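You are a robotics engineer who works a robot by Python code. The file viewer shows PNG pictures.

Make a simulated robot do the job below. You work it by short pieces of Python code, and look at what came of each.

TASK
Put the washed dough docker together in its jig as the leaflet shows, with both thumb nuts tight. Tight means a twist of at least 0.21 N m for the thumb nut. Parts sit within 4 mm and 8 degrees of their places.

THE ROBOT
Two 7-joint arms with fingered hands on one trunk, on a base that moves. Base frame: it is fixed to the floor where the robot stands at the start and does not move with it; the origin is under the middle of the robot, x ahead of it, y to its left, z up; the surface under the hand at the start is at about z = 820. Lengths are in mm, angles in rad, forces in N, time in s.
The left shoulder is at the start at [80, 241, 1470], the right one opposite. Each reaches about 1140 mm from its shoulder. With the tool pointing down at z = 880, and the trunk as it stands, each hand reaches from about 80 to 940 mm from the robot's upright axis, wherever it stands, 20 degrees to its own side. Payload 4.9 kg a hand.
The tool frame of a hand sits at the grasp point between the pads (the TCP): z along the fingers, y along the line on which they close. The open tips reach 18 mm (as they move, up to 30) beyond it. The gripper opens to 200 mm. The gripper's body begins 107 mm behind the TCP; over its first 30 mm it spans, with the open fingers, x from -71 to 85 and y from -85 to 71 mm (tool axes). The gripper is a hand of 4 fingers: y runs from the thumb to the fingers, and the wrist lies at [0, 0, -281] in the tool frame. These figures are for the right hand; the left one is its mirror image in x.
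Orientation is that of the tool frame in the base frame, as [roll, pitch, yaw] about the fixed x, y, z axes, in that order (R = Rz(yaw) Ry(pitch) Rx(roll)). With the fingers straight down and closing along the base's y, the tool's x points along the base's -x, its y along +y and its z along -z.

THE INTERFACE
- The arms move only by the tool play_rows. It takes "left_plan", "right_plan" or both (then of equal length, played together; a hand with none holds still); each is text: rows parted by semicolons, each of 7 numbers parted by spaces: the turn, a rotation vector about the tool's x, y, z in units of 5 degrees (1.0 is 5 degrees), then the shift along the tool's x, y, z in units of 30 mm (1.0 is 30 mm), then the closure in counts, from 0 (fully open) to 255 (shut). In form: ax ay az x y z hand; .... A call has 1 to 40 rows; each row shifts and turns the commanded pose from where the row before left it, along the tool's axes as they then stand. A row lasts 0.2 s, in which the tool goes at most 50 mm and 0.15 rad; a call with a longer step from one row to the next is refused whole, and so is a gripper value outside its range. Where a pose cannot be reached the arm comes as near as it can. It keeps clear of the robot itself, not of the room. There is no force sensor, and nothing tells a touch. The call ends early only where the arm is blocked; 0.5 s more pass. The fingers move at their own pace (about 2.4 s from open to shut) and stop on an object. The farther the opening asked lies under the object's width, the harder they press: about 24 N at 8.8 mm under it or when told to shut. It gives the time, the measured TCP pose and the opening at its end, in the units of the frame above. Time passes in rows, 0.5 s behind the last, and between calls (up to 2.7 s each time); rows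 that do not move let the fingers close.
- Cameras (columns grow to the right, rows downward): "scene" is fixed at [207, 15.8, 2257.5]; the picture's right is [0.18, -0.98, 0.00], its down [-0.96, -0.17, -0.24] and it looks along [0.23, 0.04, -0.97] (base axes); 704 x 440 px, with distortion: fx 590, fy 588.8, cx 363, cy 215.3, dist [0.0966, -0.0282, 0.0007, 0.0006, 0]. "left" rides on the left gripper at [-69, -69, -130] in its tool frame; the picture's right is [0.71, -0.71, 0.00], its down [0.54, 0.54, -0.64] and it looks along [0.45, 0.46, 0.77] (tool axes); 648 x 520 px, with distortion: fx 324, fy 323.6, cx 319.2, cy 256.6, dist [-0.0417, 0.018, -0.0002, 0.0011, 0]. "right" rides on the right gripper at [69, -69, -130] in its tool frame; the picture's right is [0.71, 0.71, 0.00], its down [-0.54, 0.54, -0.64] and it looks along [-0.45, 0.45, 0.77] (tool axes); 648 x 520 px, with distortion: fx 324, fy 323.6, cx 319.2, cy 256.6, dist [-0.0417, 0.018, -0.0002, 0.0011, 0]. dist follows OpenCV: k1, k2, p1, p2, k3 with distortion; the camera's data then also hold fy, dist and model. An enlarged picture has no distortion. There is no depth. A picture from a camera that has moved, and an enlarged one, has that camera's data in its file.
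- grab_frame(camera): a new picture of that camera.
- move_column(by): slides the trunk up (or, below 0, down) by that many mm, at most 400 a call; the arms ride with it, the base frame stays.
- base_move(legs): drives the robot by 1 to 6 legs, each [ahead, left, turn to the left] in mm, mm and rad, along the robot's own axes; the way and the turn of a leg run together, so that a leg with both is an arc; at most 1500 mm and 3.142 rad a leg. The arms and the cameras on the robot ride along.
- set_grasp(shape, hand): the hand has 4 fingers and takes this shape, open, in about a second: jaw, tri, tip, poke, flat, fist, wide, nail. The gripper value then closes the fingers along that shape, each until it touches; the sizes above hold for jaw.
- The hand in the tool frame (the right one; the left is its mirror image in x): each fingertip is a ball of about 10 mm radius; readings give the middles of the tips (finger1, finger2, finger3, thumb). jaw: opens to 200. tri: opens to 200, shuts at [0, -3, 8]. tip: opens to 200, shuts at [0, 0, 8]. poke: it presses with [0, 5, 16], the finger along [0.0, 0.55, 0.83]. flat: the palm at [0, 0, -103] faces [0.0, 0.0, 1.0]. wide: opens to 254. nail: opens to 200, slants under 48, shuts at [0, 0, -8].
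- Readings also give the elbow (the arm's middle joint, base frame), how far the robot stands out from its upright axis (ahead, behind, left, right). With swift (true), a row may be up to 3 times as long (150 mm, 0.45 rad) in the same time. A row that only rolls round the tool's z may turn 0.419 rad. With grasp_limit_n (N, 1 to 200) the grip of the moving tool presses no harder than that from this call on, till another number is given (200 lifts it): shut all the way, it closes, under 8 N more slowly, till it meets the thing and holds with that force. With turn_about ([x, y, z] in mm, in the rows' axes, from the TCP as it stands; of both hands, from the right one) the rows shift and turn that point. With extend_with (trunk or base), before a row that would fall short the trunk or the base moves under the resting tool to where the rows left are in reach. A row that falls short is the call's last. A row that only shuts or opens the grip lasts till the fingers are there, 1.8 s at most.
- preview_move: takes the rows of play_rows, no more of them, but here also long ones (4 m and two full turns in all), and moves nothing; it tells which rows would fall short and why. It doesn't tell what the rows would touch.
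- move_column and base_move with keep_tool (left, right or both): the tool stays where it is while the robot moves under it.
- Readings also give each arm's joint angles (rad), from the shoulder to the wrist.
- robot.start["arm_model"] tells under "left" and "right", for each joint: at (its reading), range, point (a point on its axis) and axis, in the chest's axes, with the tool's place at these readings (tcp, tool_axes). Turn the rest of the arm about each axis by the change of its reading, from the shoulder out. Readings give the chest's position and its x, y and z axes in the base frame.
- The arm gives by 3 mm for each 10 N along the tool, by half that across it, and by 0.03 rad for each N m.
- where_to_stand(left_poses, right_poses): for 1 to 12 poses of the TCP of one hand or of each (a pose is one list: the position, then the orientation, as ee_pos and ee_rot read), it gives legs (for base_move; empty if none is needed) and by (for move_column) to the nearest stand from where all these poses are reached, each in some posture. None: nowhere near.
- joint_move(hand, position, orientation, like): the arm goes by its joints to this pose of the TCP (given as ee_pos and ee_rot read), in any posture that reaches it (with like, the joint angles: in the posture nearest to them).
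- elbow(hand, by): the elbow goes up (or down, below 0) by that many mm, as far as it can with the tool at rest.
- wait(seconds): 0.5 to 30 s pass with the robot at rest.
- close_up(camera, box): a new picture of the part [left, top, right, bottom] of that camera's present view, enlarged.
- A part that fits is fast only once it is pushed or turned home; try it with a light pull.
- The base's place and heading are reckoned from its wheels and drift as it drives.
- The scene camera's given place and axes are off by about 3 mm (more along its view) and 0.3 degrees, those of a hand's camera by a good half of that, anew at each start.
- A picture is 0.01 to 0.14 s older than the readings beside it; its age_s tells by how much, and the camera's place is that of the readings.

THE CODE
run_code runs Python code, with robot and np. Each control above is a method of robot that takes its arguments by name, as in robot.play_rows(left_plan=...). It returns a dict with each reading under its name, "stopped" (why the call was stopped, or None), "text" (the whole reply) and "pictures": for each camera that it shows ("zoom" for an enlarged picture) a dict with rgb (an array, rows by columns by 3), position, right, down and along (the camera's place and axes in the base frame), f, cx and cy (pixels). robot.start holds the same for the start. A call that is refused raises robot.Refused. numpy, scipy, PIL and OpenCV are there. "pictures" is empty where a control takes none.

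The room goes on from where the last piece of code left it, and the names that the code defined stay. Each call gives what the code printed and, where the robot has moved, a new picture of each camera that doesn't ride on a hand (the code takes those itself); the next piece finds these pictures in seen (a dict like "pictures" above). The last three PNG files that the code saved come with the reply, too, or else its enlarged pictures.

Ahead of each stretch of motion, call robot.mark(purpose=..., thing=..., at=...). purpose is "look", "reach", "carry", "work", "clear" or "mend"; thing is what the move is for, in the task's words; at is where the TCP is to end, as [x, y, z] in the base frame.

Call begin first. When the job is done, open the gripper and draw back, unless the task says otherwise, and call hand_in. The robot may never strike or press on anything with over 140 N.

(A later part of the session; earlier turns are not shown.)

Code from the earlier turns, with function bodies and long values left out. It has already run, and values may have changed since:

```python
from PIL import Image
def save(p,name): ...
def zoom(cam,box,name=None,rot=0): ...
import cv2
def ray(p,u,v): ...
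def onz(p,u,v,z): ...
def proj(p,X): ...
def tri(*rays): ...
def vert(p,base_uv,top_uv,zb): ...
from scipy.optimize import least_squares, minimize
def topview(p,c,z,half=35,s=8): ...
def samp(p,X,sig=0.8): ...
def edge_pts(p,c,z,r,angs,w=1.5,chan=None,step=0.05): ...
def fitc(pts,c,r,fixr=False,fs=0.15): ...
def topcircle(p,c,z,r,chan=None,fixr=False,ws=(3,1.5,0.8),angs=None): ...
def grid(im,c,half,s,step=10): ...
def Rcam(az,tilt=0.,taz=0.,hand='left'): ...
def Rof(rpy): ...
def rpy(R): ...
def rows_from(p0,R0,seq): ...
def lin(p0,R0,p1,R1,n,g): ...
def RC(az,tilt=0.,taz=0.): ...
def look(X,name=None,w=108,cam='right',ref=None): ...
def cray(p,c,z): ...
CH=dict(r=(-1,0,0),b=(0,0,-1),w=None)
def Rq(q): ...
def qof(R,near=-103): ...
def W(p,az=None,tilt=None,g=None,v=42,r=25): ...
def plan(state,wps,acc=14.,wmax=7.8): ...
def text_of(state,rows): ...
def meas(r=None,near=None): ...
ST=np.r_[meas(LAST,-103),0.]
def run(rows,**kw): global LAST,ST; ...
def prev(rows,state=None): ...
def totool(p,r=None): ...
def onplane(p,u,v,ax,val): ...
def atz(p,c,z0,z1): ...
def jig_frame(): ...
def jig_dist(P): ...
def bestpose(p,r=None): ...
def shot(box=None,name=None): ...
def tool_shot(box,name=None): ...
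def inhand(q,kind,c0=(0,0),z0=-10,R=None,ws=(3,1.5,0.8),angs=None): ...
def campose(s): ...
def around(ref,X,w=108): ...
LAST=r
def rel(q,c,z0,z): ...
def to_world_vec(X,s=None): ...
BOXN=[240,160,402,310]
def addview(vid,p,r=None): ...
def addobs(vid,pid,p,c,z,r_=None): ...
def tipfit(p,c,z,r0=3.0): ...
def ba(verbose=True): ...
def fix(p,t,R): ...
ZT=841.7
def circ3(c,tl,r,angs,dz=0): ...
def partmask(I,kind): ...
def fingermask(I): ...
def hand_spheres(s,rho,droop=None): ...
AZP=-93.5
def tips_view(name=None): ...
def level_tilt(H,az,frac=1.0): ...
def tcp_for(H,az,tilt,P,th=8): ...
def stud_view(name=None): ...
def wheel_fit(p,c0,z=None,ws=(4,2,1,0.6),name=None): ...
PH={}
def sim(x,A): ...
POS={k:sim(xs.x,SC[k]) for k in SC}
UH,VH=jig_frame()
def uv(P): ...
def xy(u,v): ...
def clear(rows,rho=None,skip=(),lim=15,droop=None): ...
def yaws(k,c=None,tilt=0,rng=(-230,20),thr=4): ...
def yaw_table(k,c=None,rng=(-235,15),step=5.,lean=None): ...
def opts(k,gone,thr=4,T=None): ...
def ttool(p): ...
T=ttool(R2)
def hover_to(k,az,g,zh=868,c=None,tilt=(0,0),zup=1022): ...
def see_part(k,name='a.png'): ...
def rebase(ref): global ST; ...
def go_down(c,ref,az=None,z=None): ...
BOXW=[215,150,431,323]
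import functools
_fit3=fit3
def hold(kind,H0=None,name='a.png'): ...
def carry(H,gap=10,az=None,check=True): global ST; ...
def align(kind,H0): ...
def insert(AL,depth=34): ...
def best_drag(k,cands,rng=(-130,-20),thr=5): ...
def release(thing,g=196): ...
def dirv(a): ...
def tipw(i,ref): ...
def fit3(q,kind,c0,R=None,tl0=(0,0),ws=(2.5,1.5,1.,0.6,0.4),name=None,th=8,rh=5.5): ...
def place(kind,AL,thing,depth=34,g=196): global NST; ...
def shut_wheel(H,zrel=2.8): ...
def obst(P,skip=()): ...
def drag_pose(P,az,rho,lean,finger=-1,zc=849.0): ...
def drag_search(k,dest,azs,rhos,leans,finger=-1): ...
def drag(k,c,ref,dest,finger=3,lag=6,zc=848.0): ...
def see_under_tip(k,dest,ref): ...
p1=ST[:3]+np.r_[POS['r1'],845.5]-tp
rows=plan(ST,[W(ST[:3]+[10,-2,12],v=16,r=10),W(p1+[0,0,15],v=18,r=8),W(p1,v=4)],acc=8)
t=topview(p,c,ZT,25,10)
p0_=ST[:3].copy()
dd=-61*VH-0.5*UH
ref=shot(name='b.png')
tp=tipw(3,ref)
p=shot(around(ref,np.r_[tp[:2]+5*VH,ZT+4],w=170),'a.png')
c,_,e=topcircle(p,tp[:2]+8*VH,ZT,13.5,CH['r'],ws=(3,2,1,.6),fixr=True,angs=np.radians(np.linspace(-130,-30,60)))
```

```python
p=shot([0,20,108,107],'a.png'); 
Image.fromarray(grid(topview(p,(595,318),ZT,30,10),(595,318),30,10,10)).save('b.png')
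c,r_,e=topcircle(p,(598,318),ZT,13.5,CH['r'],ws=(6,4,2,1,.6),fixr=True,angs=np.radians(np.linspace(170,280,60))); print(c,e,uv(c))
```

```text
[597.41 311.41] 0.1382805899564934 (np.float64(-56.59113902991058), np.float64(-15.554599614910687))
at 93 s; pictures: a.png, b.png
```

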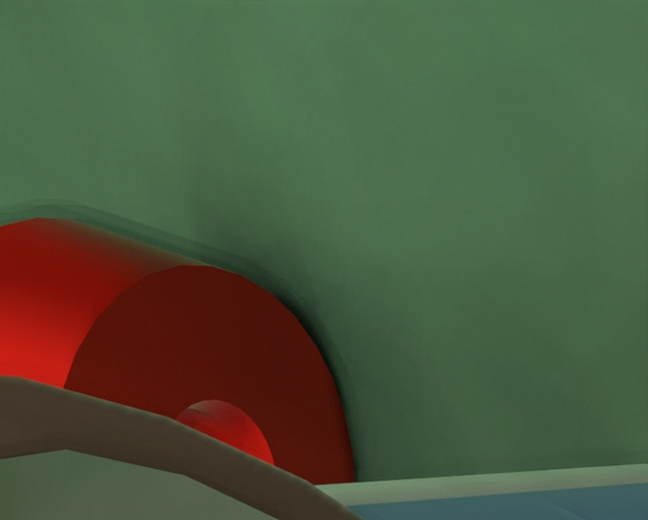

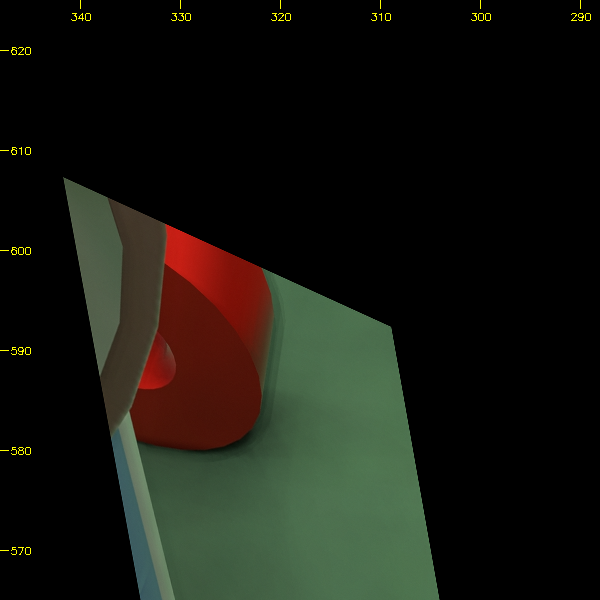

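```python
rebase(ref)
tgt=np.r_[xy(-70,-85),915]
robot.mark(purpose='mend',thing='red spacer that tipped onto its rim',at=tgt.tolist())
rows=plan(ST,[W(ST[:3]+[0,0,45],v=18,r=20),W(tgt,az=-125,tilt=(0,0),g=150,v=18)],acc=8)
print(len(rows),clear(rows,lim=14,skip=('r1',)))
r=run(rows)
ref=shot(name='b.png'); V_r1=shot(around(ref,(585,332,847),w=130),'a.png'); V_r1a=p
```

```text
10 {}
t=95.0 rows=10 cmd [ 532.49  339.48  915.   -125.      0.      0.    150.  ] err [-1.29 -1.08 -1.1  -0.05 -0.02 -0.21] gap 68.5
  tips [[141.5, -0.8, -8.6], [0.0, 47.9, 5.9], [-140.6, 0.3, -8.5], [0.0, -47.3, 6.9]] q [0.3, 0.981, -1.548, 1.527, 0.977, -1.559, -0.065]
at 95 s; pictures: scene, b.png, a.png
```

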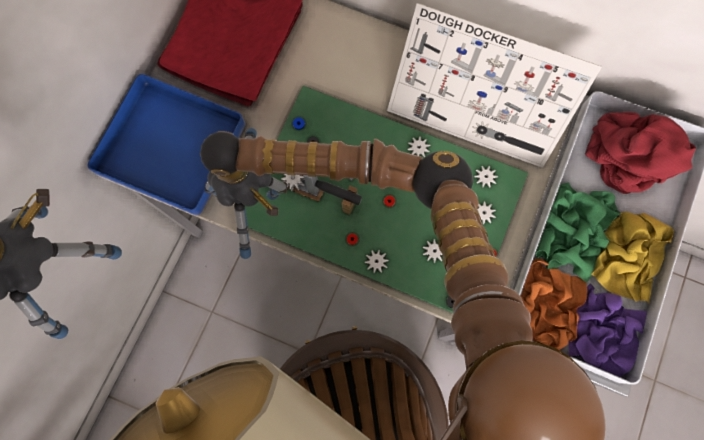

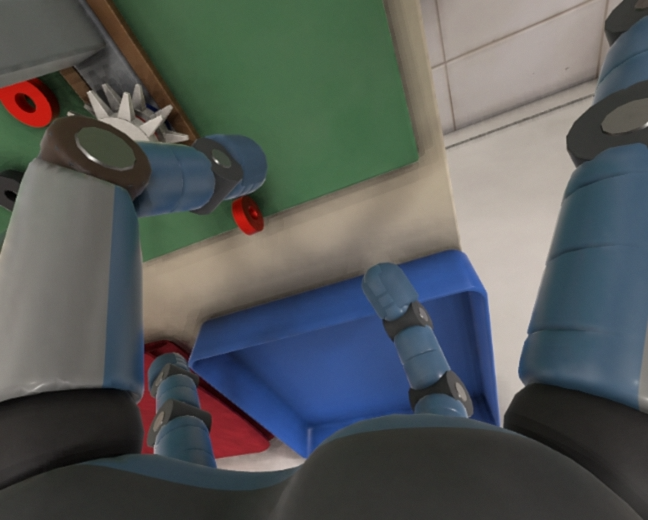

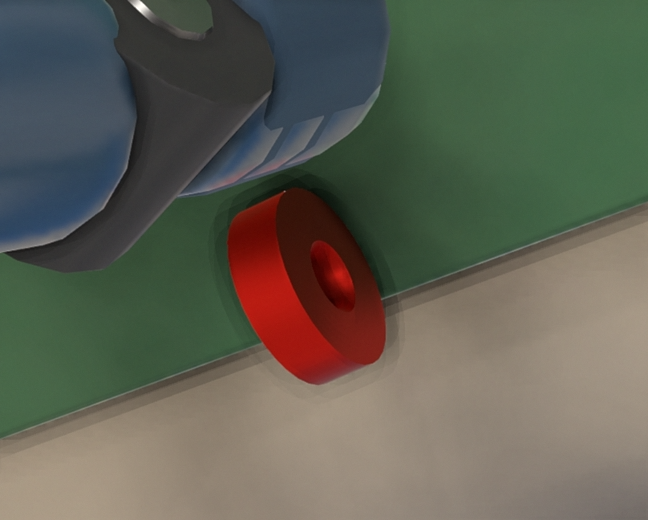

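```python
def vface(x,r,n=60,off=0):
    a=np.linspace(0,2*np.pi,n,endpoint=False); t=dirv(x[2]+90); nn=dirv(x[2])
    return np.stack([x[0]+r*np.cos(a)*t[0]-off*nn[0],x[1]+r*np.cos(a)*t[1]-off*nn[1],x[3]+r*np.sin(a)],-1)
pts=np.array([(291,188),(278,215),(283,262),(303,318),(335,355),(358,365),(380,357),(386,325),(377,280),(352,230),(320,196)],float)
def f(x):
    nn=np.r_[dirv(x[2]),0]; C=np.r_[x[:2],x[3]]; out=[]
    for u,v in pts:
        o,d=ray(V_r1,u,v); P=o+d*((C-o)@nn)/(d@nn); out.append(np.linalg.norm(P-C)-13.5)
    return np.r_[out,(x[3]-847.2)*1.0]
s=least_squares(f,[585,335,170,847.2]); print(s.x,np.round(s.fun,2),uv(s.x[:2]))
im=np.ascontiguousarray(V_r1['rgb']).astype(np.uint8)
for off in (0,8):
    for u,v in proj(V_r1,vface(s.x,13.5,off=off)): cv2.circle(im,(int(u),int(v)),1,(255,255,0),-1)
Image.fromarray(im).save('a.png')
FACE=s.x.copy(); land=FACE[:2]+dirv(FACE[2])*15; print('lands at',land,uv(land))
for L in (land,land+8*dirv(FACE[2]),land+20*dirv(FACE[2])): print(opts('r1',set(),3,yaw_table('r1',L,rng=(-200,-100),step=4.)))
```

```text
[585.44 334.41 171.67 847.56] [ 0.27 -0.39 -0.04  1.61  1.06  0.15 -0.21 -0.12  0.63  1.03  0.68  0.36] (np.float64(-76.46785617906797), np.float64(-32.20206397280624))
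lands at [570.6  336.59] (np.float64(-75.39013094030088), np.float64(-47.16329748845343))
[(-148.0, 4.8, 'tray'), (-152.0, 5.1, 'tray'), (-156.0, 5.7, 'tray'), (-160.0, 6.6, 'tray'), (-164.0, 7.9, 'tray'), (-168.0, 8.0, 'n1'), (-172.0, 5.3, 'n1'), (-176.0, 6.5, 'n1')]
[(-140.0, 3.2, 'stack'), (-144.0, 5.5, 'tray'), (-148.0, 5.4, 'tray'), (-152.0, 5.6, 'tray'), (-156.0, 6.2, 'tray'), (-160.0, 7.2, 'tray'), (-164.0, 8.5, 'tray'), (-168.0, 10.1, 'tray'), (-172.0, 6.5, 'stack')]
[(-132.0, 5.6, 'stack'), (-136.0, 7.7, 'tray'), (-140.0, 6.9, 'tray'), (-144.0, 6.4, 'tray'), (-148.0, 6.3, 'tray'), (-152.0, 6.5, 'tray'), (-156.0, 7.1, 'tray'), (-160.0, 8.0, 'tray'), (-164.0, 9.3, 'tray'), (-168.0, 4.6, 'stack')]
at 95 s; pictures: a.png
```

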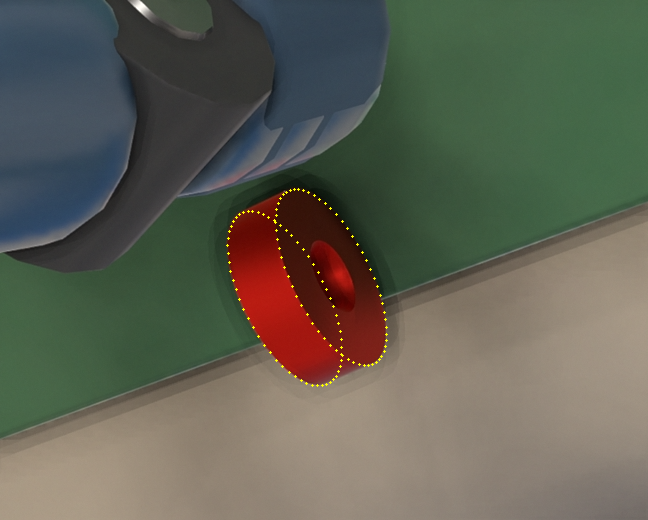

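```python
rebase(ref); azt=-137; nn=dirv(FACE[2]); back=FACE[:2]-8*nn
R=Rq((azt,0,0)); f3=np.array([-143,0,-10.])
p1=np.r_[back-28*nn,858]-R@f3; print(p1,uv(p1))
rows=plan(ST,[W(p1+[0,0,50],az=azt,g=201,v=14,r=20),W(p1,v=8)],acc=8)
rows[:,6]=201
print(len(rows),clear(rows,31,lim=14,skip=('r1',)),clear(np.r_[p1+np.r_[28*nn,0],azt,0,0,201],31,lim=14,skip=('r1',)))
r=run(rows)
ref=shot(name='b.png'); tp=tipw(2,ref); print('f3',tp,'behind',(back-tp[:2])@nn,'side',(back-tp[:2])@dirv(FACE[2]+90))
```

```text
[478.15 334.19 848.  ] (np.float64(-53.1152501894058), np.float64(-136.92284146628353))
11 {} {}
t=98.0 rows=11 cmd [ 478.15  334.19  848.   -137.      0.      0.    201.  ] err [ 0.45 -0.49 -1.9   0.19  0.06  0.2 ] gap 41.7
  tips [[145.4, 0.5, -13.1], [-0.1, 29.8, -7.6], [-141.8, -0.2, -10.4], [0.6, -30.7, -8.0]] q [0.283, 0.859, -1.592, 1.515, 0.859, -1.52, 0.178]
f3 [619.96 329.   856.35] behind 26.938409147173573 side -0.35711967099090414
at 98 s; pictures: scene, b.png
```

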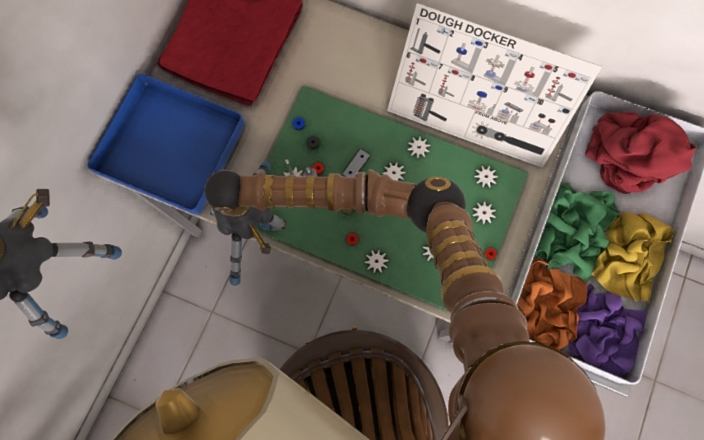

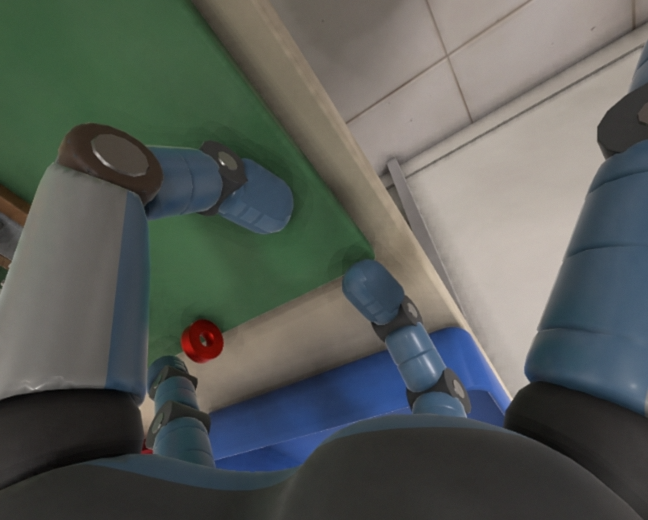

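```python
p0_=ST[:3].copy()
r=run(plan(ST,[W(p0_+np.r_[25*nn,2],v=4)],acc=4))
ref=shot(name='b.png'); tp=tipw(2,ref); print('f3',tp)
p=shot(around(ref,np.r_[land,842],w=130),'a.png')
```

```text
t=99.8 rows=7 cmd [ 453.41  337.81  850.   -137.      0.      0.    201.  ] err [-1.41 -0.81  0.4   0.19 -0.05  0.21] gap 41.7
  tips [[145.4, 0.5, -13.1], [-0.1, 29.8, -7.6], [-146.6, 0.1, -13.4], [0.6, -30.7, -8.0]] q [0.269, 0.853, -1.606, 1.555, 0.85, -1.534, 0.232]
f3 [598.99 332.72 863.59]
at 100 s; pictures: scene, b.png, a.png
```

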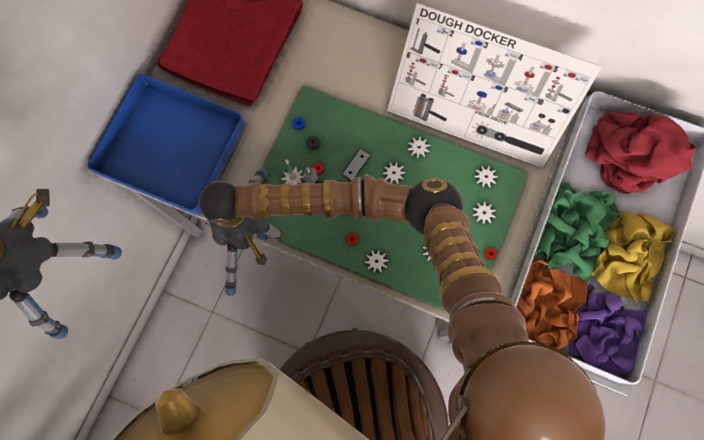

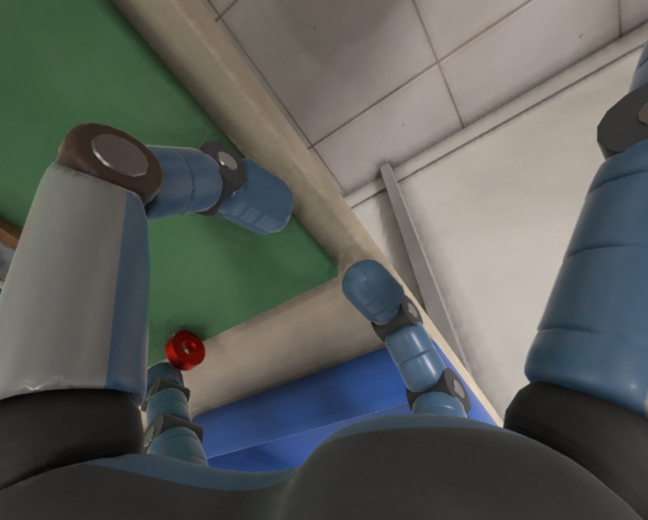

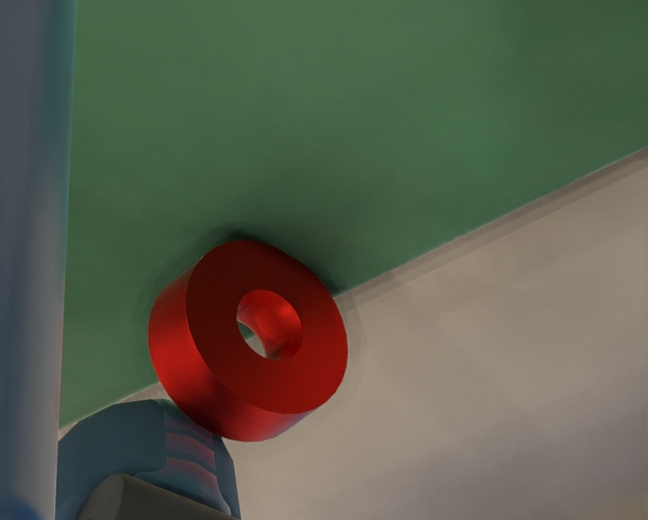

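```python
im=np.ascontiguousarray(p['rgb']).astype(np.uint8)
for off in (0,8):
    for u,v in proj(p,vface(FACE,13.5,off=off)): cv2.circle(im,(int(u),int(v)),1,(255,255,0),-1)
u,v=proj(p,tp); cv2.circle(im,(int(u),int(v)),5,(0,255,255),-1)
Image.fromarray(im).save('a.png')
pts=np.array([(243,239),(205,256),(188,292),(192,340),(218,388),(255,409),(298,413),(335,390),(347,350),(335,297),(295,257)],float)
def f(x):
    n3=np.r_[dirv(x[2])*np.cos(x[4]),-np.sin(x[4])]; C=np.r_[x[:2],x[3]]; out=[]
    for u,v in pts:
        o,d=ray(p,u,v); P=o+d*((C-o)@n3)/(d@n3); out.append(np.linalg.norm(P-C)-13.5)
    return np.r_[out,(x[3]-833.7-13.5*np.cos(x[4]))*1.0]
s=least_squares(f,[585,335,170,847.2,0.05]); print(s.x,np.degrees(s.x[4]),np.round(s.fun,2),uv(s.x[:2]))
```

```text
[583.32 336.49 171.07 847.     0.13] 7.282473927186314 [ 0.02 -0.11 -0.26 -0.16  0.43 -0.16 -0.36 -0.18 -0.1   0.3  -0.34 -0.09] (np.float64(-78.03467160938412), np.float64(-34.72322817215186))
at 100 s; pictures: a.png
```

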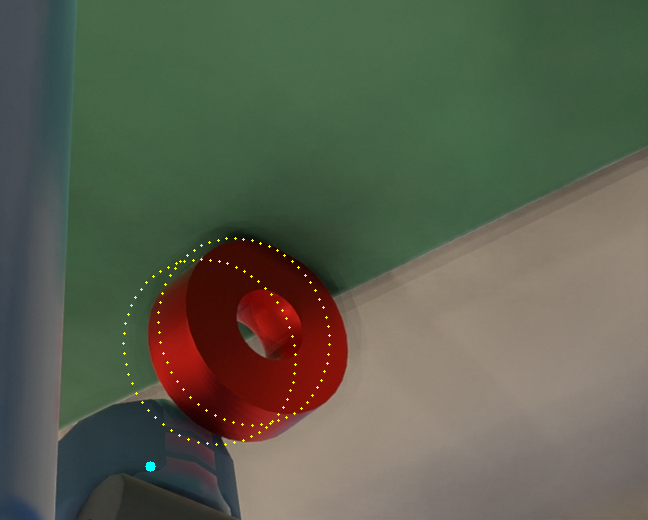

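```python
p0_=ST[:3].copy()
r=run(plan(ST,[W(p0_+np.r_[15*nn-2.5*UH,-1],v=4)],acc=4))
ref=shot(name='b.png'); tp=tipw(2,ref); print('f3',tp)
p=shot(around(ref,np.r_[land,842],w=130),'a.png')
c,r_,e=topcircle(p,land,ZT,13.5,CH['r'],ws=(7,4,2,1,.6)); print(c,r_,e,uv(c))
```

```text
t=100.9 rows=4 cmd [ 439.11  342.42  849.   -137.      0.      0.    201.  ] err [-1.81 -0.82  0.1   0.19  0.06  0.2 ] gap 41.7
  tips [[145.4, 0.5, -13.1], [-0.1, 29.8, -7.6], [-146.6, 0.1, -13.4], [0.6, -30.7, -8.0]] q [0.246, 0.845, -1.6, 1.557, 0.843, -1.539, 0.255]
f3 [584.28 337.53 862.24]
[571.66 337.55] 13.579899475120524 0.05051578323341843 (np.float64(-76.56024322913308), np.float64(-46.34046548700917))
at 101 s; pictures: scene, b.png, a.png
```

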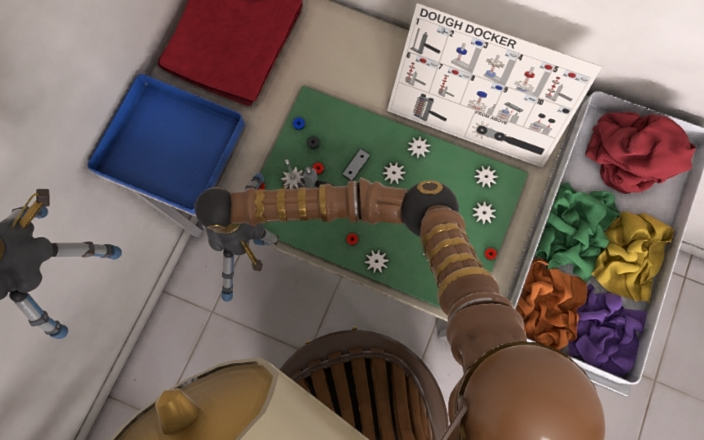

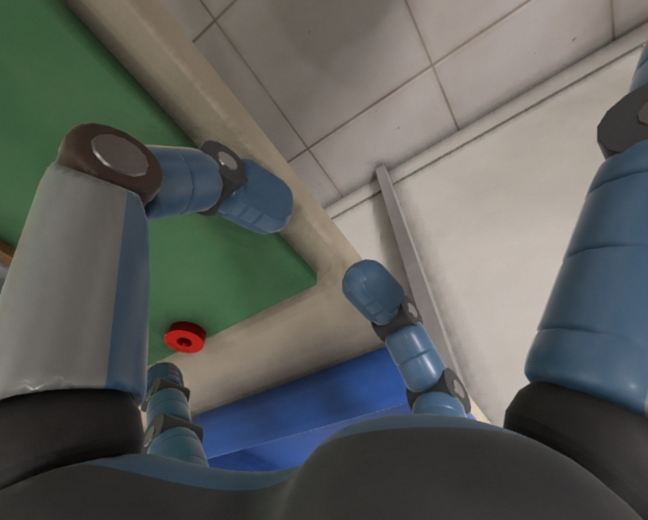

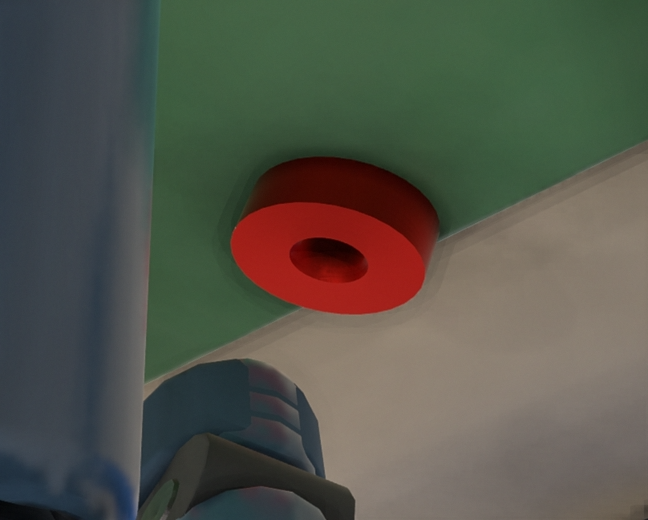

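```python
POS['r1']=c; rebase(ref); CUR='r1'
print(opts('r1',set(),3,yaw_table('r1',rng=(-180,-140),step=2.)))
robot.mark(purpose='reach',thing='second red spacer',at=np.r_[c,834].tolist())
rows=plan(ST,[W(np.r_[xy(-66,-150),885],az=-143,v=25,r=25),W(np.r_[c,885],az=-163,v=25,r=15),W(np.r_[c,864],v=10)],acc=8)
print(len(rows),clear(rows,31,lim=14,skip=('r1',)),prev(rows))
r=run(rows)
c,ref=see_part('r1'); save(ref,'b.png')
```

```text
[(-148.0, 3.7, 'tray'), (-150.0, 3.8, 'tray'), (-152.0, 3.9, 'tray'), (-154.0, 4.2, 'tray'), (-156.0, 4.5, 'tray'), (-158.0, 4.9, 'tray'), (-160.0, 5.5, 'tray'), (-162.0, 6.1, 'tray'), (-164.0, 6.8, 'tray'), (-166.0, 7.5, 'tray'), (-168.0, 8.3, 'n1'), (-170.0, 6.3, 'n1'), (-172.0, 5.1, 'n1'), (-174.0, 5.0, 'n1'), (-176.0, 5.9, 'n1'), (-178.0, 5.1, 'stack')]
10 {'axle': (13.6, 'body', 8)} every row is in reach
t=103.3 rows=10 cmd [ 571.66  337.55  864.   -163.      0.      0.    201.  ] err [ 1.14  1.05 -0.7   0.12  0.14 -0.1 ] gap 41.7
  tips [[145.4, 0.5, -13.1], [-0.1, 29.8, -7.6], [-146.6, 0.1, -13.4], [0.6, -30.7, -8.0]] q [0.271, 0.88, -1.44, 1.354, 0.869, -1.529, 0.426]
r1 [572.04 337.84] 13.52 0.004 was [571.66 337.55]
tcp [572.47 337.95 863.36] offset [-0.43 -0.11]
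at 103 s; pictures: scene, a.png, b.png
```

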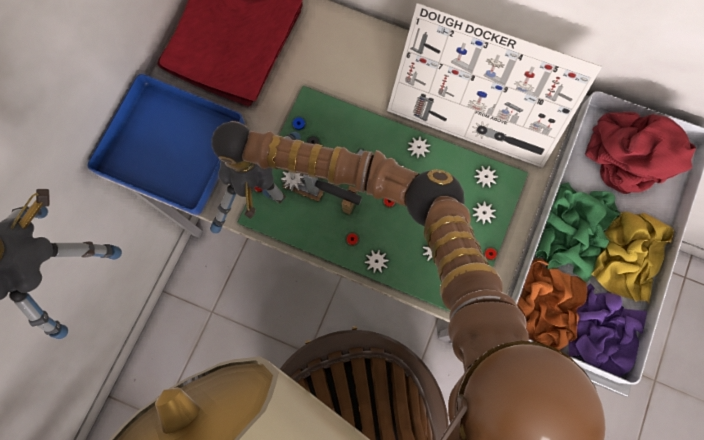

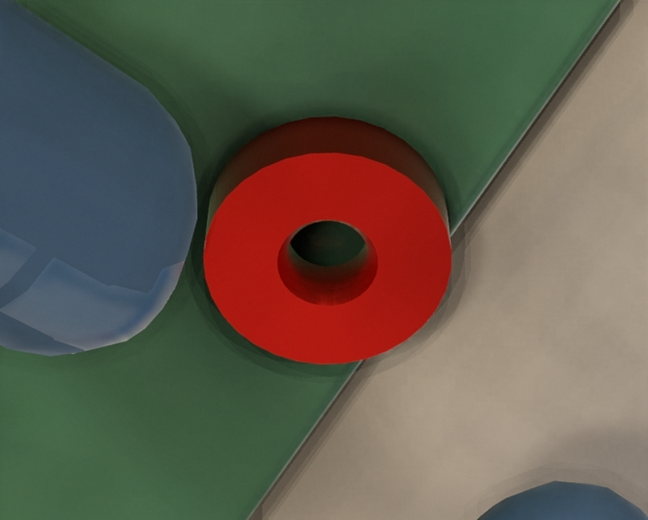

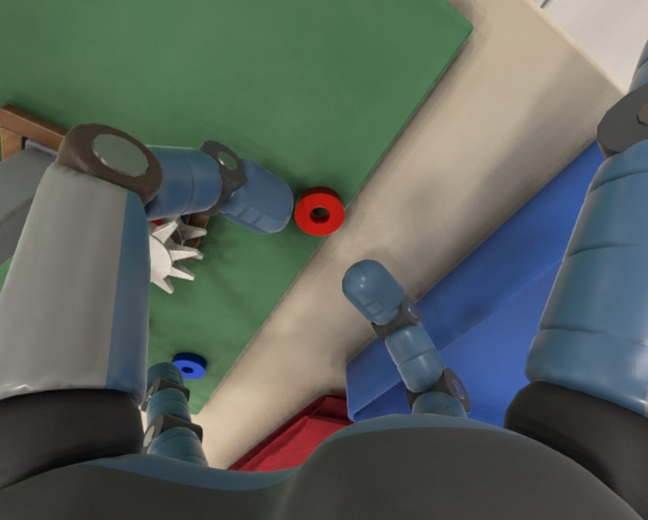

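```python
def pick_spacer(k,c,ref,thing,z=833.5):
    kind=k[0]; POS[k]=c
    go_down(c,ref,z=z)
    H=hold(kind,dict(c=np.array([0.5,0,8.]),tilt=np.zeros(2)),'b.png')
    if H['err']>0.1 or np.linalg.norm(H['c'][:2])>4 or H['c'][2]<5.5: print('CHECK at the bottom'); return None
    s1=ST.copy(); s1[2]+=np.clip(H['c'][2]-8.0,-1.5,1.5)
    if abs(H['c'][0]-0.5)>0.8: s1[:2]+=to_world_vec([H['c'][0]-0.5,0,0])[:2]*0.8
    s2=s1.copy(); s2[6]=255
    run([s1,s2,s2,s2],grasp_limit_n=5)
    robot.mark(purpose='carry',thing=thing+' onto the axle',at=[600,252.7,968])
    run([ST+np.r_[0,0,dz,0,0,0,0] for dz in (4,11,19)])
    H=hold(kind,H)
    if H['err']>0.1 or H['c'][2]<3 or np.linalg.norm(H['tilt'])>12 or LAST['right_finger_gap']<15: print('CHECK the hold'); return None
    return H
H=pick_spacer('r1',c,ref,'second red spacer')
if H:
    r=carry(H)
    if r: AL=align('r',H)
```

```text
t=104.8 rows=5 cmd [ 572.04  337.84  833.5  -163.      0.      0.    201.  ] err [ 0.66 -1.34  1.5   0.12  0.04 -0.05] gap 41.7
  tips [[145.4, 0.5, -13.1], [-0.1, 29.8, -7.6], [-146.6, 0.1, -13.4], [0.6, -30.7, -8.0]] q [0.258, 0.852, -1.445, 1.302, 0.846, -1.484, 0.403]
held [-0.42  1.58  6.61] tilt [-0.3 -0.5] err 0.04 281
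t=106.8 rows=4 cmd [ 571.39  338.18  832.11 -163.      0.      0.    255.  ] err [ 1.61 -1.38  2.09  0.12 -0.31  0.4 ] gap 23.0
  tips [[126.5, 0.2, 1.2], [0.8, 22.1, -7.5], [-135.5, -0.1, -5.3], [-0.8, -19.9, -9.1]] q [0.251, 0.855, -1.447, 1.297, 0.84, -1.484, 0.408]
t=108.0 rows=3 cmd [ 571.39  338.18  851.11 -163.      0.      0.    255.  ] err [ 0.71 -0.58  1.19  0.06  0.09 -0.08] gap 20.9
  tips [[129.9, 0.8, -1.3], [-0.7, 20.3, -8.0], [-129.3, -0.2, -1.0], [0.1, -20.1, -8.2]] q [0.265, 0.874, -1.449, 1.33, 0.866, -1.506, 0.419]
held [-2.65 -0.72  9.63] tilt [ -8.79 -11.13] err 0.062 74
CHECK the hold
at 108 s; pictures: scene, b.png, a.png
```

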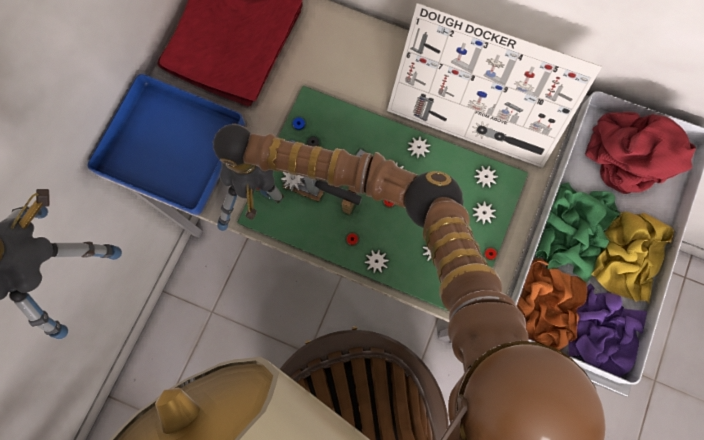

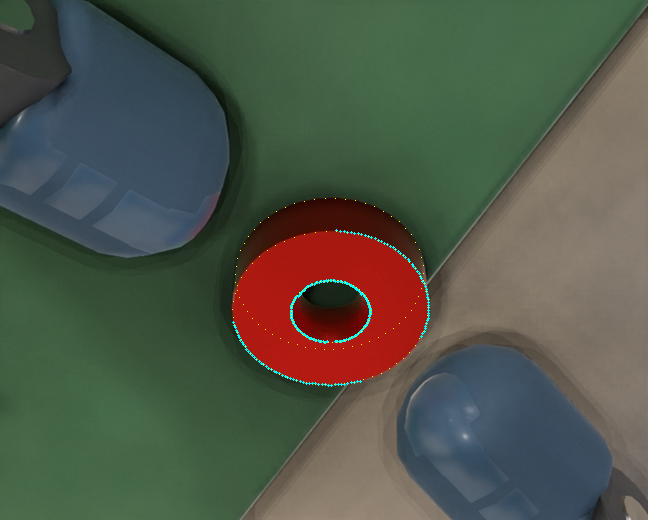

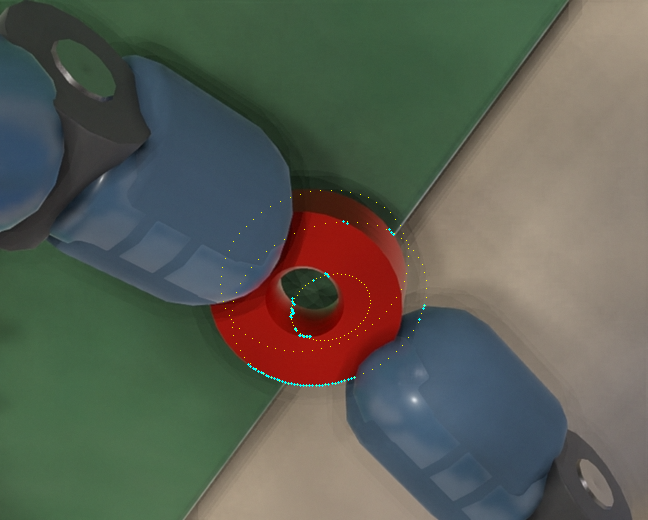

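```python
def hole_centre(q,kind):
    """rough centre of the part's top face from the colour mask"""
    return None
def hold(kind,H0=None,name='a.png',multi=False):
    q=tool_shot(BOXW if kind=='w' else BOXN)
    c0=H0['c'] if H0 else np.array((0.5,0,4.)); t0=np.radians(H0['tilt']) if H0 else np.zeros(2)
    th=12 if kind=='n' else 8
    def one(c0,t0,ws,name=None):
        try:
            R=dict(b=15.01,r=13.51,w=17.0)[kind]
            H=_fit3(q,kind,c0,R=R,tl0=t0,ws=ws[:1],prior=1.0,th=th) if np.linalg.norm(t0)>0.1 else _fit3(q,kind,c0,R=R,tl0=t0,ws=ws[:2],prior=25.,th=th)
            H=_fit3(q,kind,H['c'],R=R,tl0=np.radians(H['tilt']),ws=(1.5,1.),prior=2.,th=th)
            H=_fit3(q,kind,H['c'],R=R,tl0=np.radians(H['tilt']),ws=(1.,.6,.4),name=name,th=th)
            if np.linalg.norm(H['tilt'])>40: H['N']=0
            return H
        except Exception as e: return dict(N=0,err=9,c=np.array(c0),tilt=np.zeros(2),n=np.array([0,0,1.]))
    H=one(c0,t0,(2,1.2),name)
    if H['N']<200 or H['err']>0.06 or multi:
        Hs=[H]+[one(np.array([cx,cy,cz]),np.radians([tx,0]),(2.5,1.5)) for cx,cy,cz in ((0.5,0,7),(0.5,-2.5,7),(0.5,2,7),(1,0,2)) for tx in (0,15,-15)]
        H=max(Hs,key=lambda h:h['N']-1500*h['err']); H=one(H['c'],np.radians(H['tilt']),(.8,.6),name)
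    H['t'],H['R']=bestpose(q['raw']); print('held',H['c'],'tilt',H['tilt'],'err',H['err'],H['N']); return H
H=hold('r',None,multi=True)
```

```text
held [ 1.43 -1.71  5.63] tilt [13.5  -1.59] err 0.031 236
at 108 s; pictures: a.png
```

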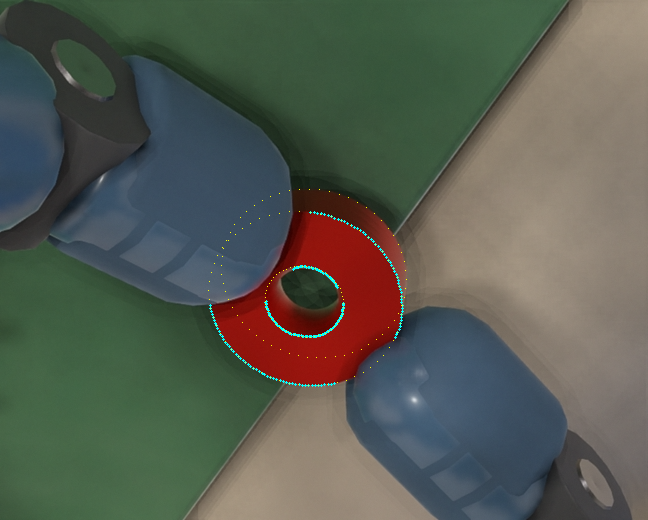

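```python
r=carry(H)
if r: AL=align('r',H)
```

```text
15 {} every row is in reach
t=111.5 rows=15 cmd [ 598.97  252.01 1010.47  -93.5    -7.75   11.17  255.  ] err [-2.17  0.49  0.83 -0.14 -0.15  0.17] gap 19.8
  tips [[128.9, 0.1, -0.5], [-0.7, 20.3, -8.0], [-127.7, -0.4, -0.1], [-0.3, -18.9, -8.8]] q [0.386, 1.246, -1.66, 1.67, 1.136, -1.735, -0.531]
held [ 1.49 -0.52  5.02] tilt [12.54 -2.02] err 0.024 244
stud [588.36 202.71] 2.96 underside [ 598.48  254.54 1008.4 ] miss [-1.13  1.06] off level deg 1.2 tcp err [-1.43  1.02  0.97]
at 112 s; pictures: scene, b.png, a.png
```

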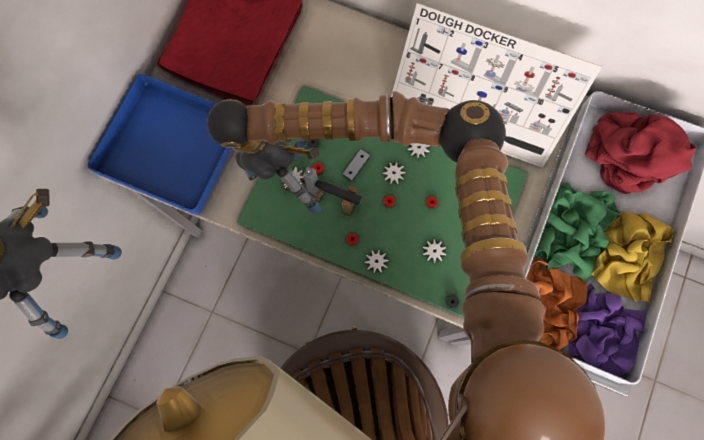

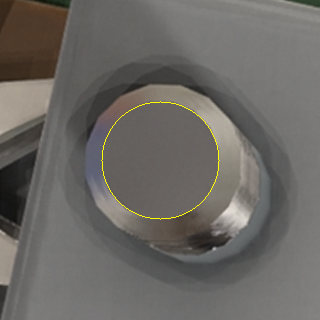

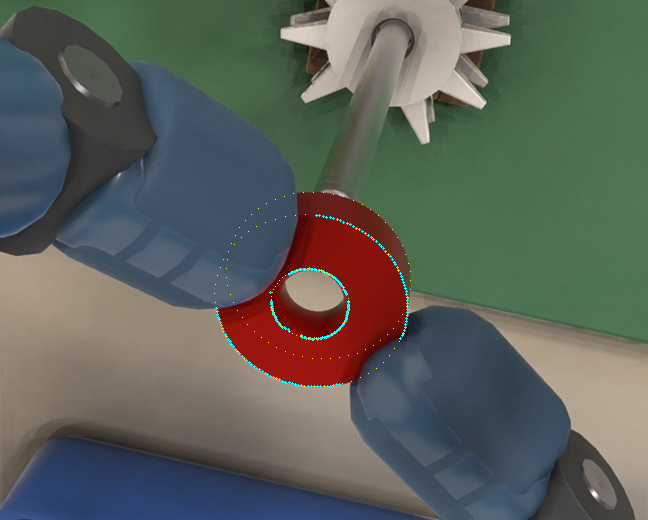

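```python
ok=place('r',AL,'second red spacer')
def yaw_table(k,c=None,rng=(-200,5),step=4.,dw=(-3,0,3)):
    c=POS[k] if c is None else c
    if k[0]=='w': azs=[a+d for a in PH[k]+18-45+36*np.arange(-8,3) for d in dw if rng[0]<=a<=rng[1]]
    else: azs=np.arange(rng[0],rng[1],step)
    T={}
    for az in azs:
        s=np.r_[c,839 if k[0]=='w' else 833.7,az,0,0,200]
        T[round(float(az),1)]={o:v[0] for o,v in clear(s,33 if k[0]=='w' else 31,skip=(k,),lim=25,droop=[(146,-12),(135,-10),(125,-10)]).items()}
    return T
TAB={k:yaw_table(k) for k in POS if k not in ('r2','pl')}
import itertools
Ws=[k for k in POS if k[0]=='w']; Rs=[k for k in POS if k[0]=='r']
def bestopt(k,gone):
    if k=='r2': return (-35,10,'')
    o=opts(k,gone|({'bin'} if k in('r7',) else set())|({'leaflet'} if k=='w2' else set()),-5)
    return max(o,key=lambda t:min(t[1],9)-0.02*abs(t[0]-AZP)) if o else (0,-9,'')
@functools.lru_cache(None)
def dfs(gone):
    n=len(gone); cand=[k for k in (Ws if n%2==0 else Rs) if k not in gone]
    if n==11: return (0,())
    if n==1: cand=['r2']
    best=None
    for k in cand:
        o=bestopt(k,set(gone)); sc=(9-min(o[1],9))**2+0.03*abs(o[0]-AZP); rest=dfs(gone|{k})
        if best is None or sc+rest[0]<best[0]: best=(sc+rest[0],((k,)+o,)+rest[1])
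    return best
print(dfs(frozenset()))
```

```text
{}
t=113.3 rows=7 cmd [600.11 250.95 966.36 -93.5   -7.75  11.17 255.  ] err [ 0.79 -0.45  1.24 -0.32 -0.15  0.15] gap 20.2
  tips [[131.1, -0.3, -2.3], [-0.7, 20.3, -8.0], [-131.3, -0.3, -1.8], [-0.3, -18.9, -8.8]] q [0.382, 1.201, -1.709, 1.616, 1.086, -1.674, -0.55]
held [ 1.46 -0.66  5.67] tilt [12.46 -6.01] err 0.03 184
t=115.0 rows=1 cmd [600.11 250.95 966.36 -93.5   -7.75  11.17 196.  ] err [ 0.69 -0.35  1.54 -0.16 -0.15  0.01] gap 46.9
  tips [[145.3, 0.3, -12.5], [-0.3, 33.4, -6.9], [-145.3, 0.1, -12.8], [0.3, -31.1, -7.1]] q [0.384, 1.201, -1.709, 1.618, 1.086, -1.672, -0.55]
(9.807999999999998, (('w3', -102.4, 12.9, 'w2'), ('r2', -35, 10, ''), ('w2', -92.8, 25, ''), ('r6', -92.0, 25, ''), ('w7', -68.9, 20.6, 'r4'), ('r5', -152.0, 9.5, 'support'), ('w6', -89.8, 13.2, 'n2'), ('r4', -72.0, 8.5, 'handle'), ('w5', -162.8, 13.4, 'leaflet'), ('r7', -92.0, 25, ''), ('w4', -35.6, 8.4, 'bin')))
at 115 s; pictures: scene, a.png, c.png
```

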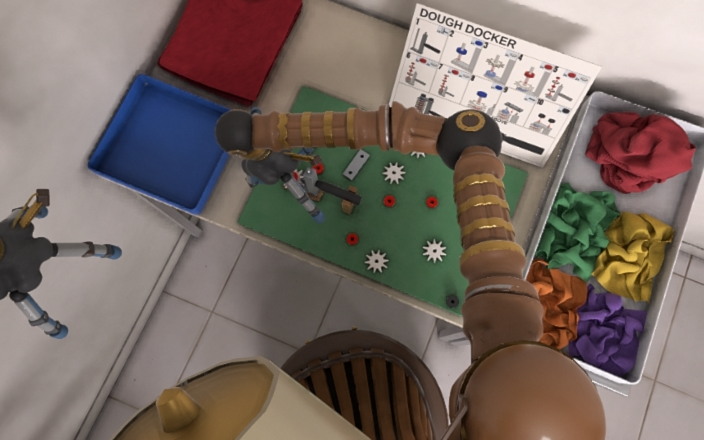

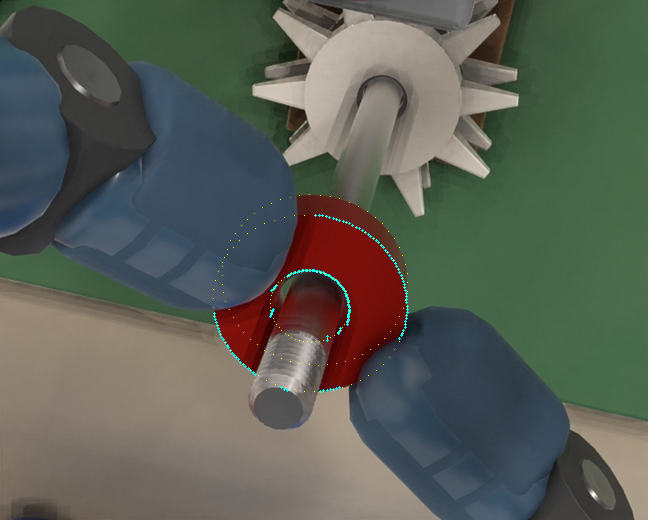

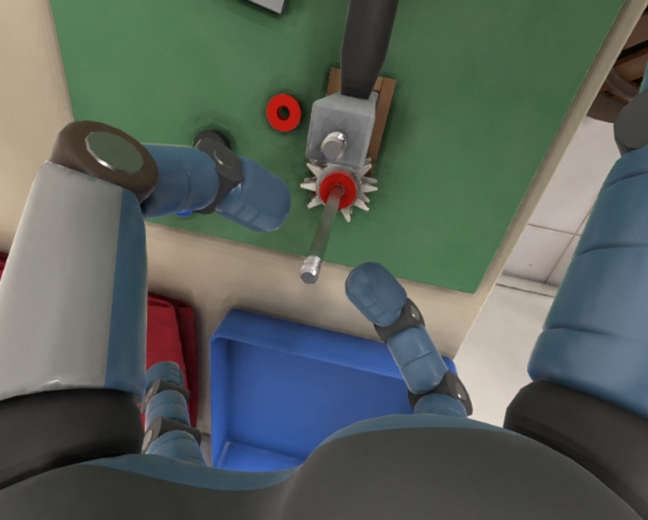

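```python
def goto(k,az,thing,g=196,zh=866,zup=1030,c=None,run_it=True):
    global CUR
    CUR=k; c=POS[k] if c is None else c
    a0=ST[3]; L=np.linalg.norm(c-ST[:2])
    wps=[W(np.r_[ST[:2],zup+4],tilt=ST[4:6]*0.5,v=28,r=16),W(np.r_[c,zup-(0 if L<200 else 40)],az=a0+0.9*(az-a0),tilt=(0,0),g=g,v=44,r=70),W(np.r_[c,zh+25],az=az,v=34,r=5),W(np.r_[c,zh],v=14)]
    rows=plan(ST,wps,acc=10); cl=clear(rows,33,lim=10); pv=prev(rows); print(len(rows),cl,pv)
    if min([v[0] for v in cl.values()]+[9])<4 or 'every row' not in pv: print('NOT RUN'); return None
    robot.mark(purpose='reach',thing=thing,at=np.r_[c,839 if k[0]=='w' else 834].tolist())
    run(rows); c,ref=see_part(k); save(ref,'b.png'); return c,ref
o=goto('w3',-104.5,'third spiked wheel')
```

```text
15 {} every row is in reach
t=118.4 rows=15 cmd [ 666.62   12.77  866.   -104.5     0.      0.    196.  ] err [-0.72  0.73  0.3  -0.1  -0.05  0.08] gap 46.8
  tips [[145.3, 0.3, -12.5], [-0.3, 33.4, -6.9], [-145.8, -0.4, -14.2], [0.3, -31.1, -7.1]] q [1.063, 1.066, -1.885, 1.765, 1.002, -1.395, -0.806]
w3 spikes [666.46  13.24] hole [666.58  13.07] phase 29.9 was [666.62  12.77] 29.6
tcp [665.95  14.51 866.22] offset [ 0.64 -1.44]
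at 118 s; pictures: scene, a.png, b.png
```

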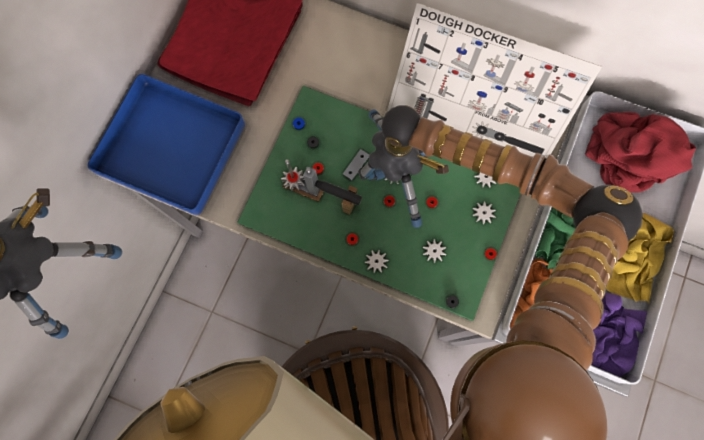

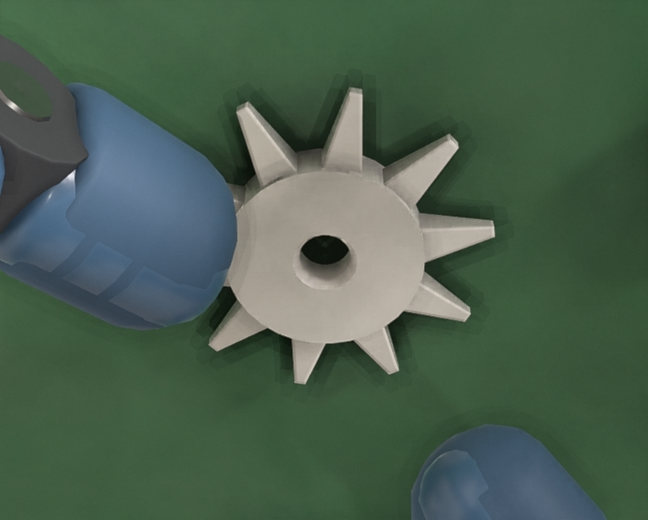

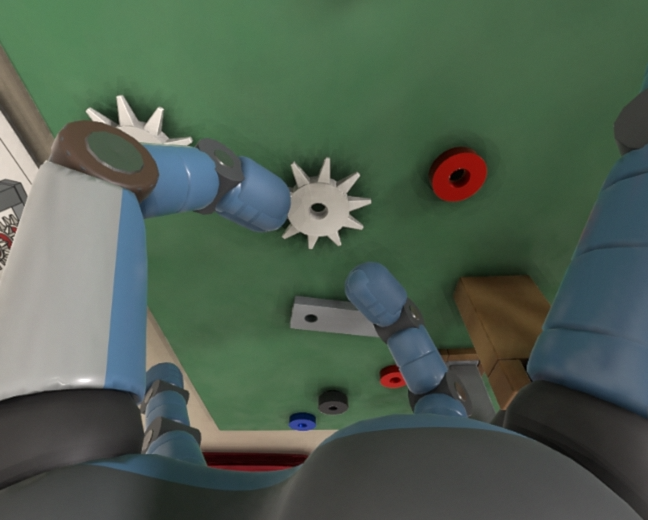

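```python
def pick_wheel(k,c,ref,thing,az=None):
    POS[k]=c
    go_down(c,ref,az=az,z=838.6)
    H=hold('w',dict(c=np.array([0.5,0,3.]),tilt=np.zeros(2)),'b.png')
    if H['err']>0.1 or np.linalg.norm(H['c'][:2])>3.5 or H['c'][2]<0: print('CHECK at the bottom'); return None
    shut_wheel(H)
    robot.mark(purpose='carry',thing=thing+' onto the axle',at=[600,252.7,973])
    run([ST+np.r_[0,0,dz,0,0,0,0] for dz in (3,9,17)])
    H=hold('w',dict(c=np.array([1.,0,1.5]),tilt=np.zeros(2)))
    if H['err']>0.1 or H['c'][2]<-1.5 or np.linalg.norm(H['tilt'])>10 or LAST['right_finger_gap']<20: print('CHECK the hold'); return None
    return H
H=pick_wheel('w3',*o,'third spiked wheel',az=-105.1)
if H:
    r=carry(H)
    if r: AL=align('w',H)
```

```text
t=119.6 rows=4 cmd [ 666.58   13.07  838.6  -105.1     0.      0.    196.  ] err [-0.28 -2.67  0.8   0.04 -0.14  0.02] gap 46.8
  tips [[145.3, 0.3, -12.5], [0.4, 32.8, -7.5], [-145.8, -0.4, -14.2], [0.3, -31.1, -7.1]] q [1.063, 1.035, -1.909, 1.717, 0.974, -1.36, -0.82]
held [1.58 1.84 5.03] tilt [-6.3 -2. ] err 0.041 322
t=122.3 rows=8 cmd [ 666.67   14.81  841.6  -105.1     0.      0.    255.  ] err [-0.57 -1.71  1.    0.04 -0.14  0.02] gap 25.0
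  tips [[125.2, 0.1, 1.9], [0.0, 22.4, -8.3], [-125.2, -0.4, 1.6], [-0.2, -23.7, -7.1]] q [1.058, 1.037, -1.904, 1.721, 0.977, -1.365, -0.817]
t=123.4 rows=3 cmd [ 666.67   14.81  858.6  -105.1     0.      0.    255.  ] err [-1.57 -0.61 -1.6   0.04 -0.14  0.02] gap 25.0
  tips [[122.6, 0.2, 3.4], [0.0, 22.4, -8.3], [-121.8, -0.2, 4.6], [-0.2, -23.7, -7.1]] q [1.061, 1.051, -1.888, 1.751, 0.99, -1.389, -0.805]
held [ 0.43 -1.81  0.59] tilt [1.04 0.45] err 0.038 280
16 {} every row is in reach
t=127.0 rows=16 cmd [ 599.02  253.81 1015.71  -93.5     0.      0.    255.  ] err [-0.82 -2.21  0.69 -0.1  -0.26  0.12] gap 24.2
  tips [[122.6, 0.2, 3.4], [-0.1, 21.9, -7.2], [-121.8, -0.2, 4.6], [-0.2, -23.7, -7.1]] q [0.524, 1.199, -1.613, 1.731, 1.19, -1.588, -0.623]
held [ 0.54 -1.39  0.3 ] tilt [-1.29  0.91] err 0.035 275
stud [589.58 202.01] 2.98 underside [ 600.58  251.47 1008.11] miss [-0.26 -1.31] off level deg 1.7 tcp err [ 0.18 -1.42  0.09]
at 127 s; pictures: scene, b.png, a.png
```

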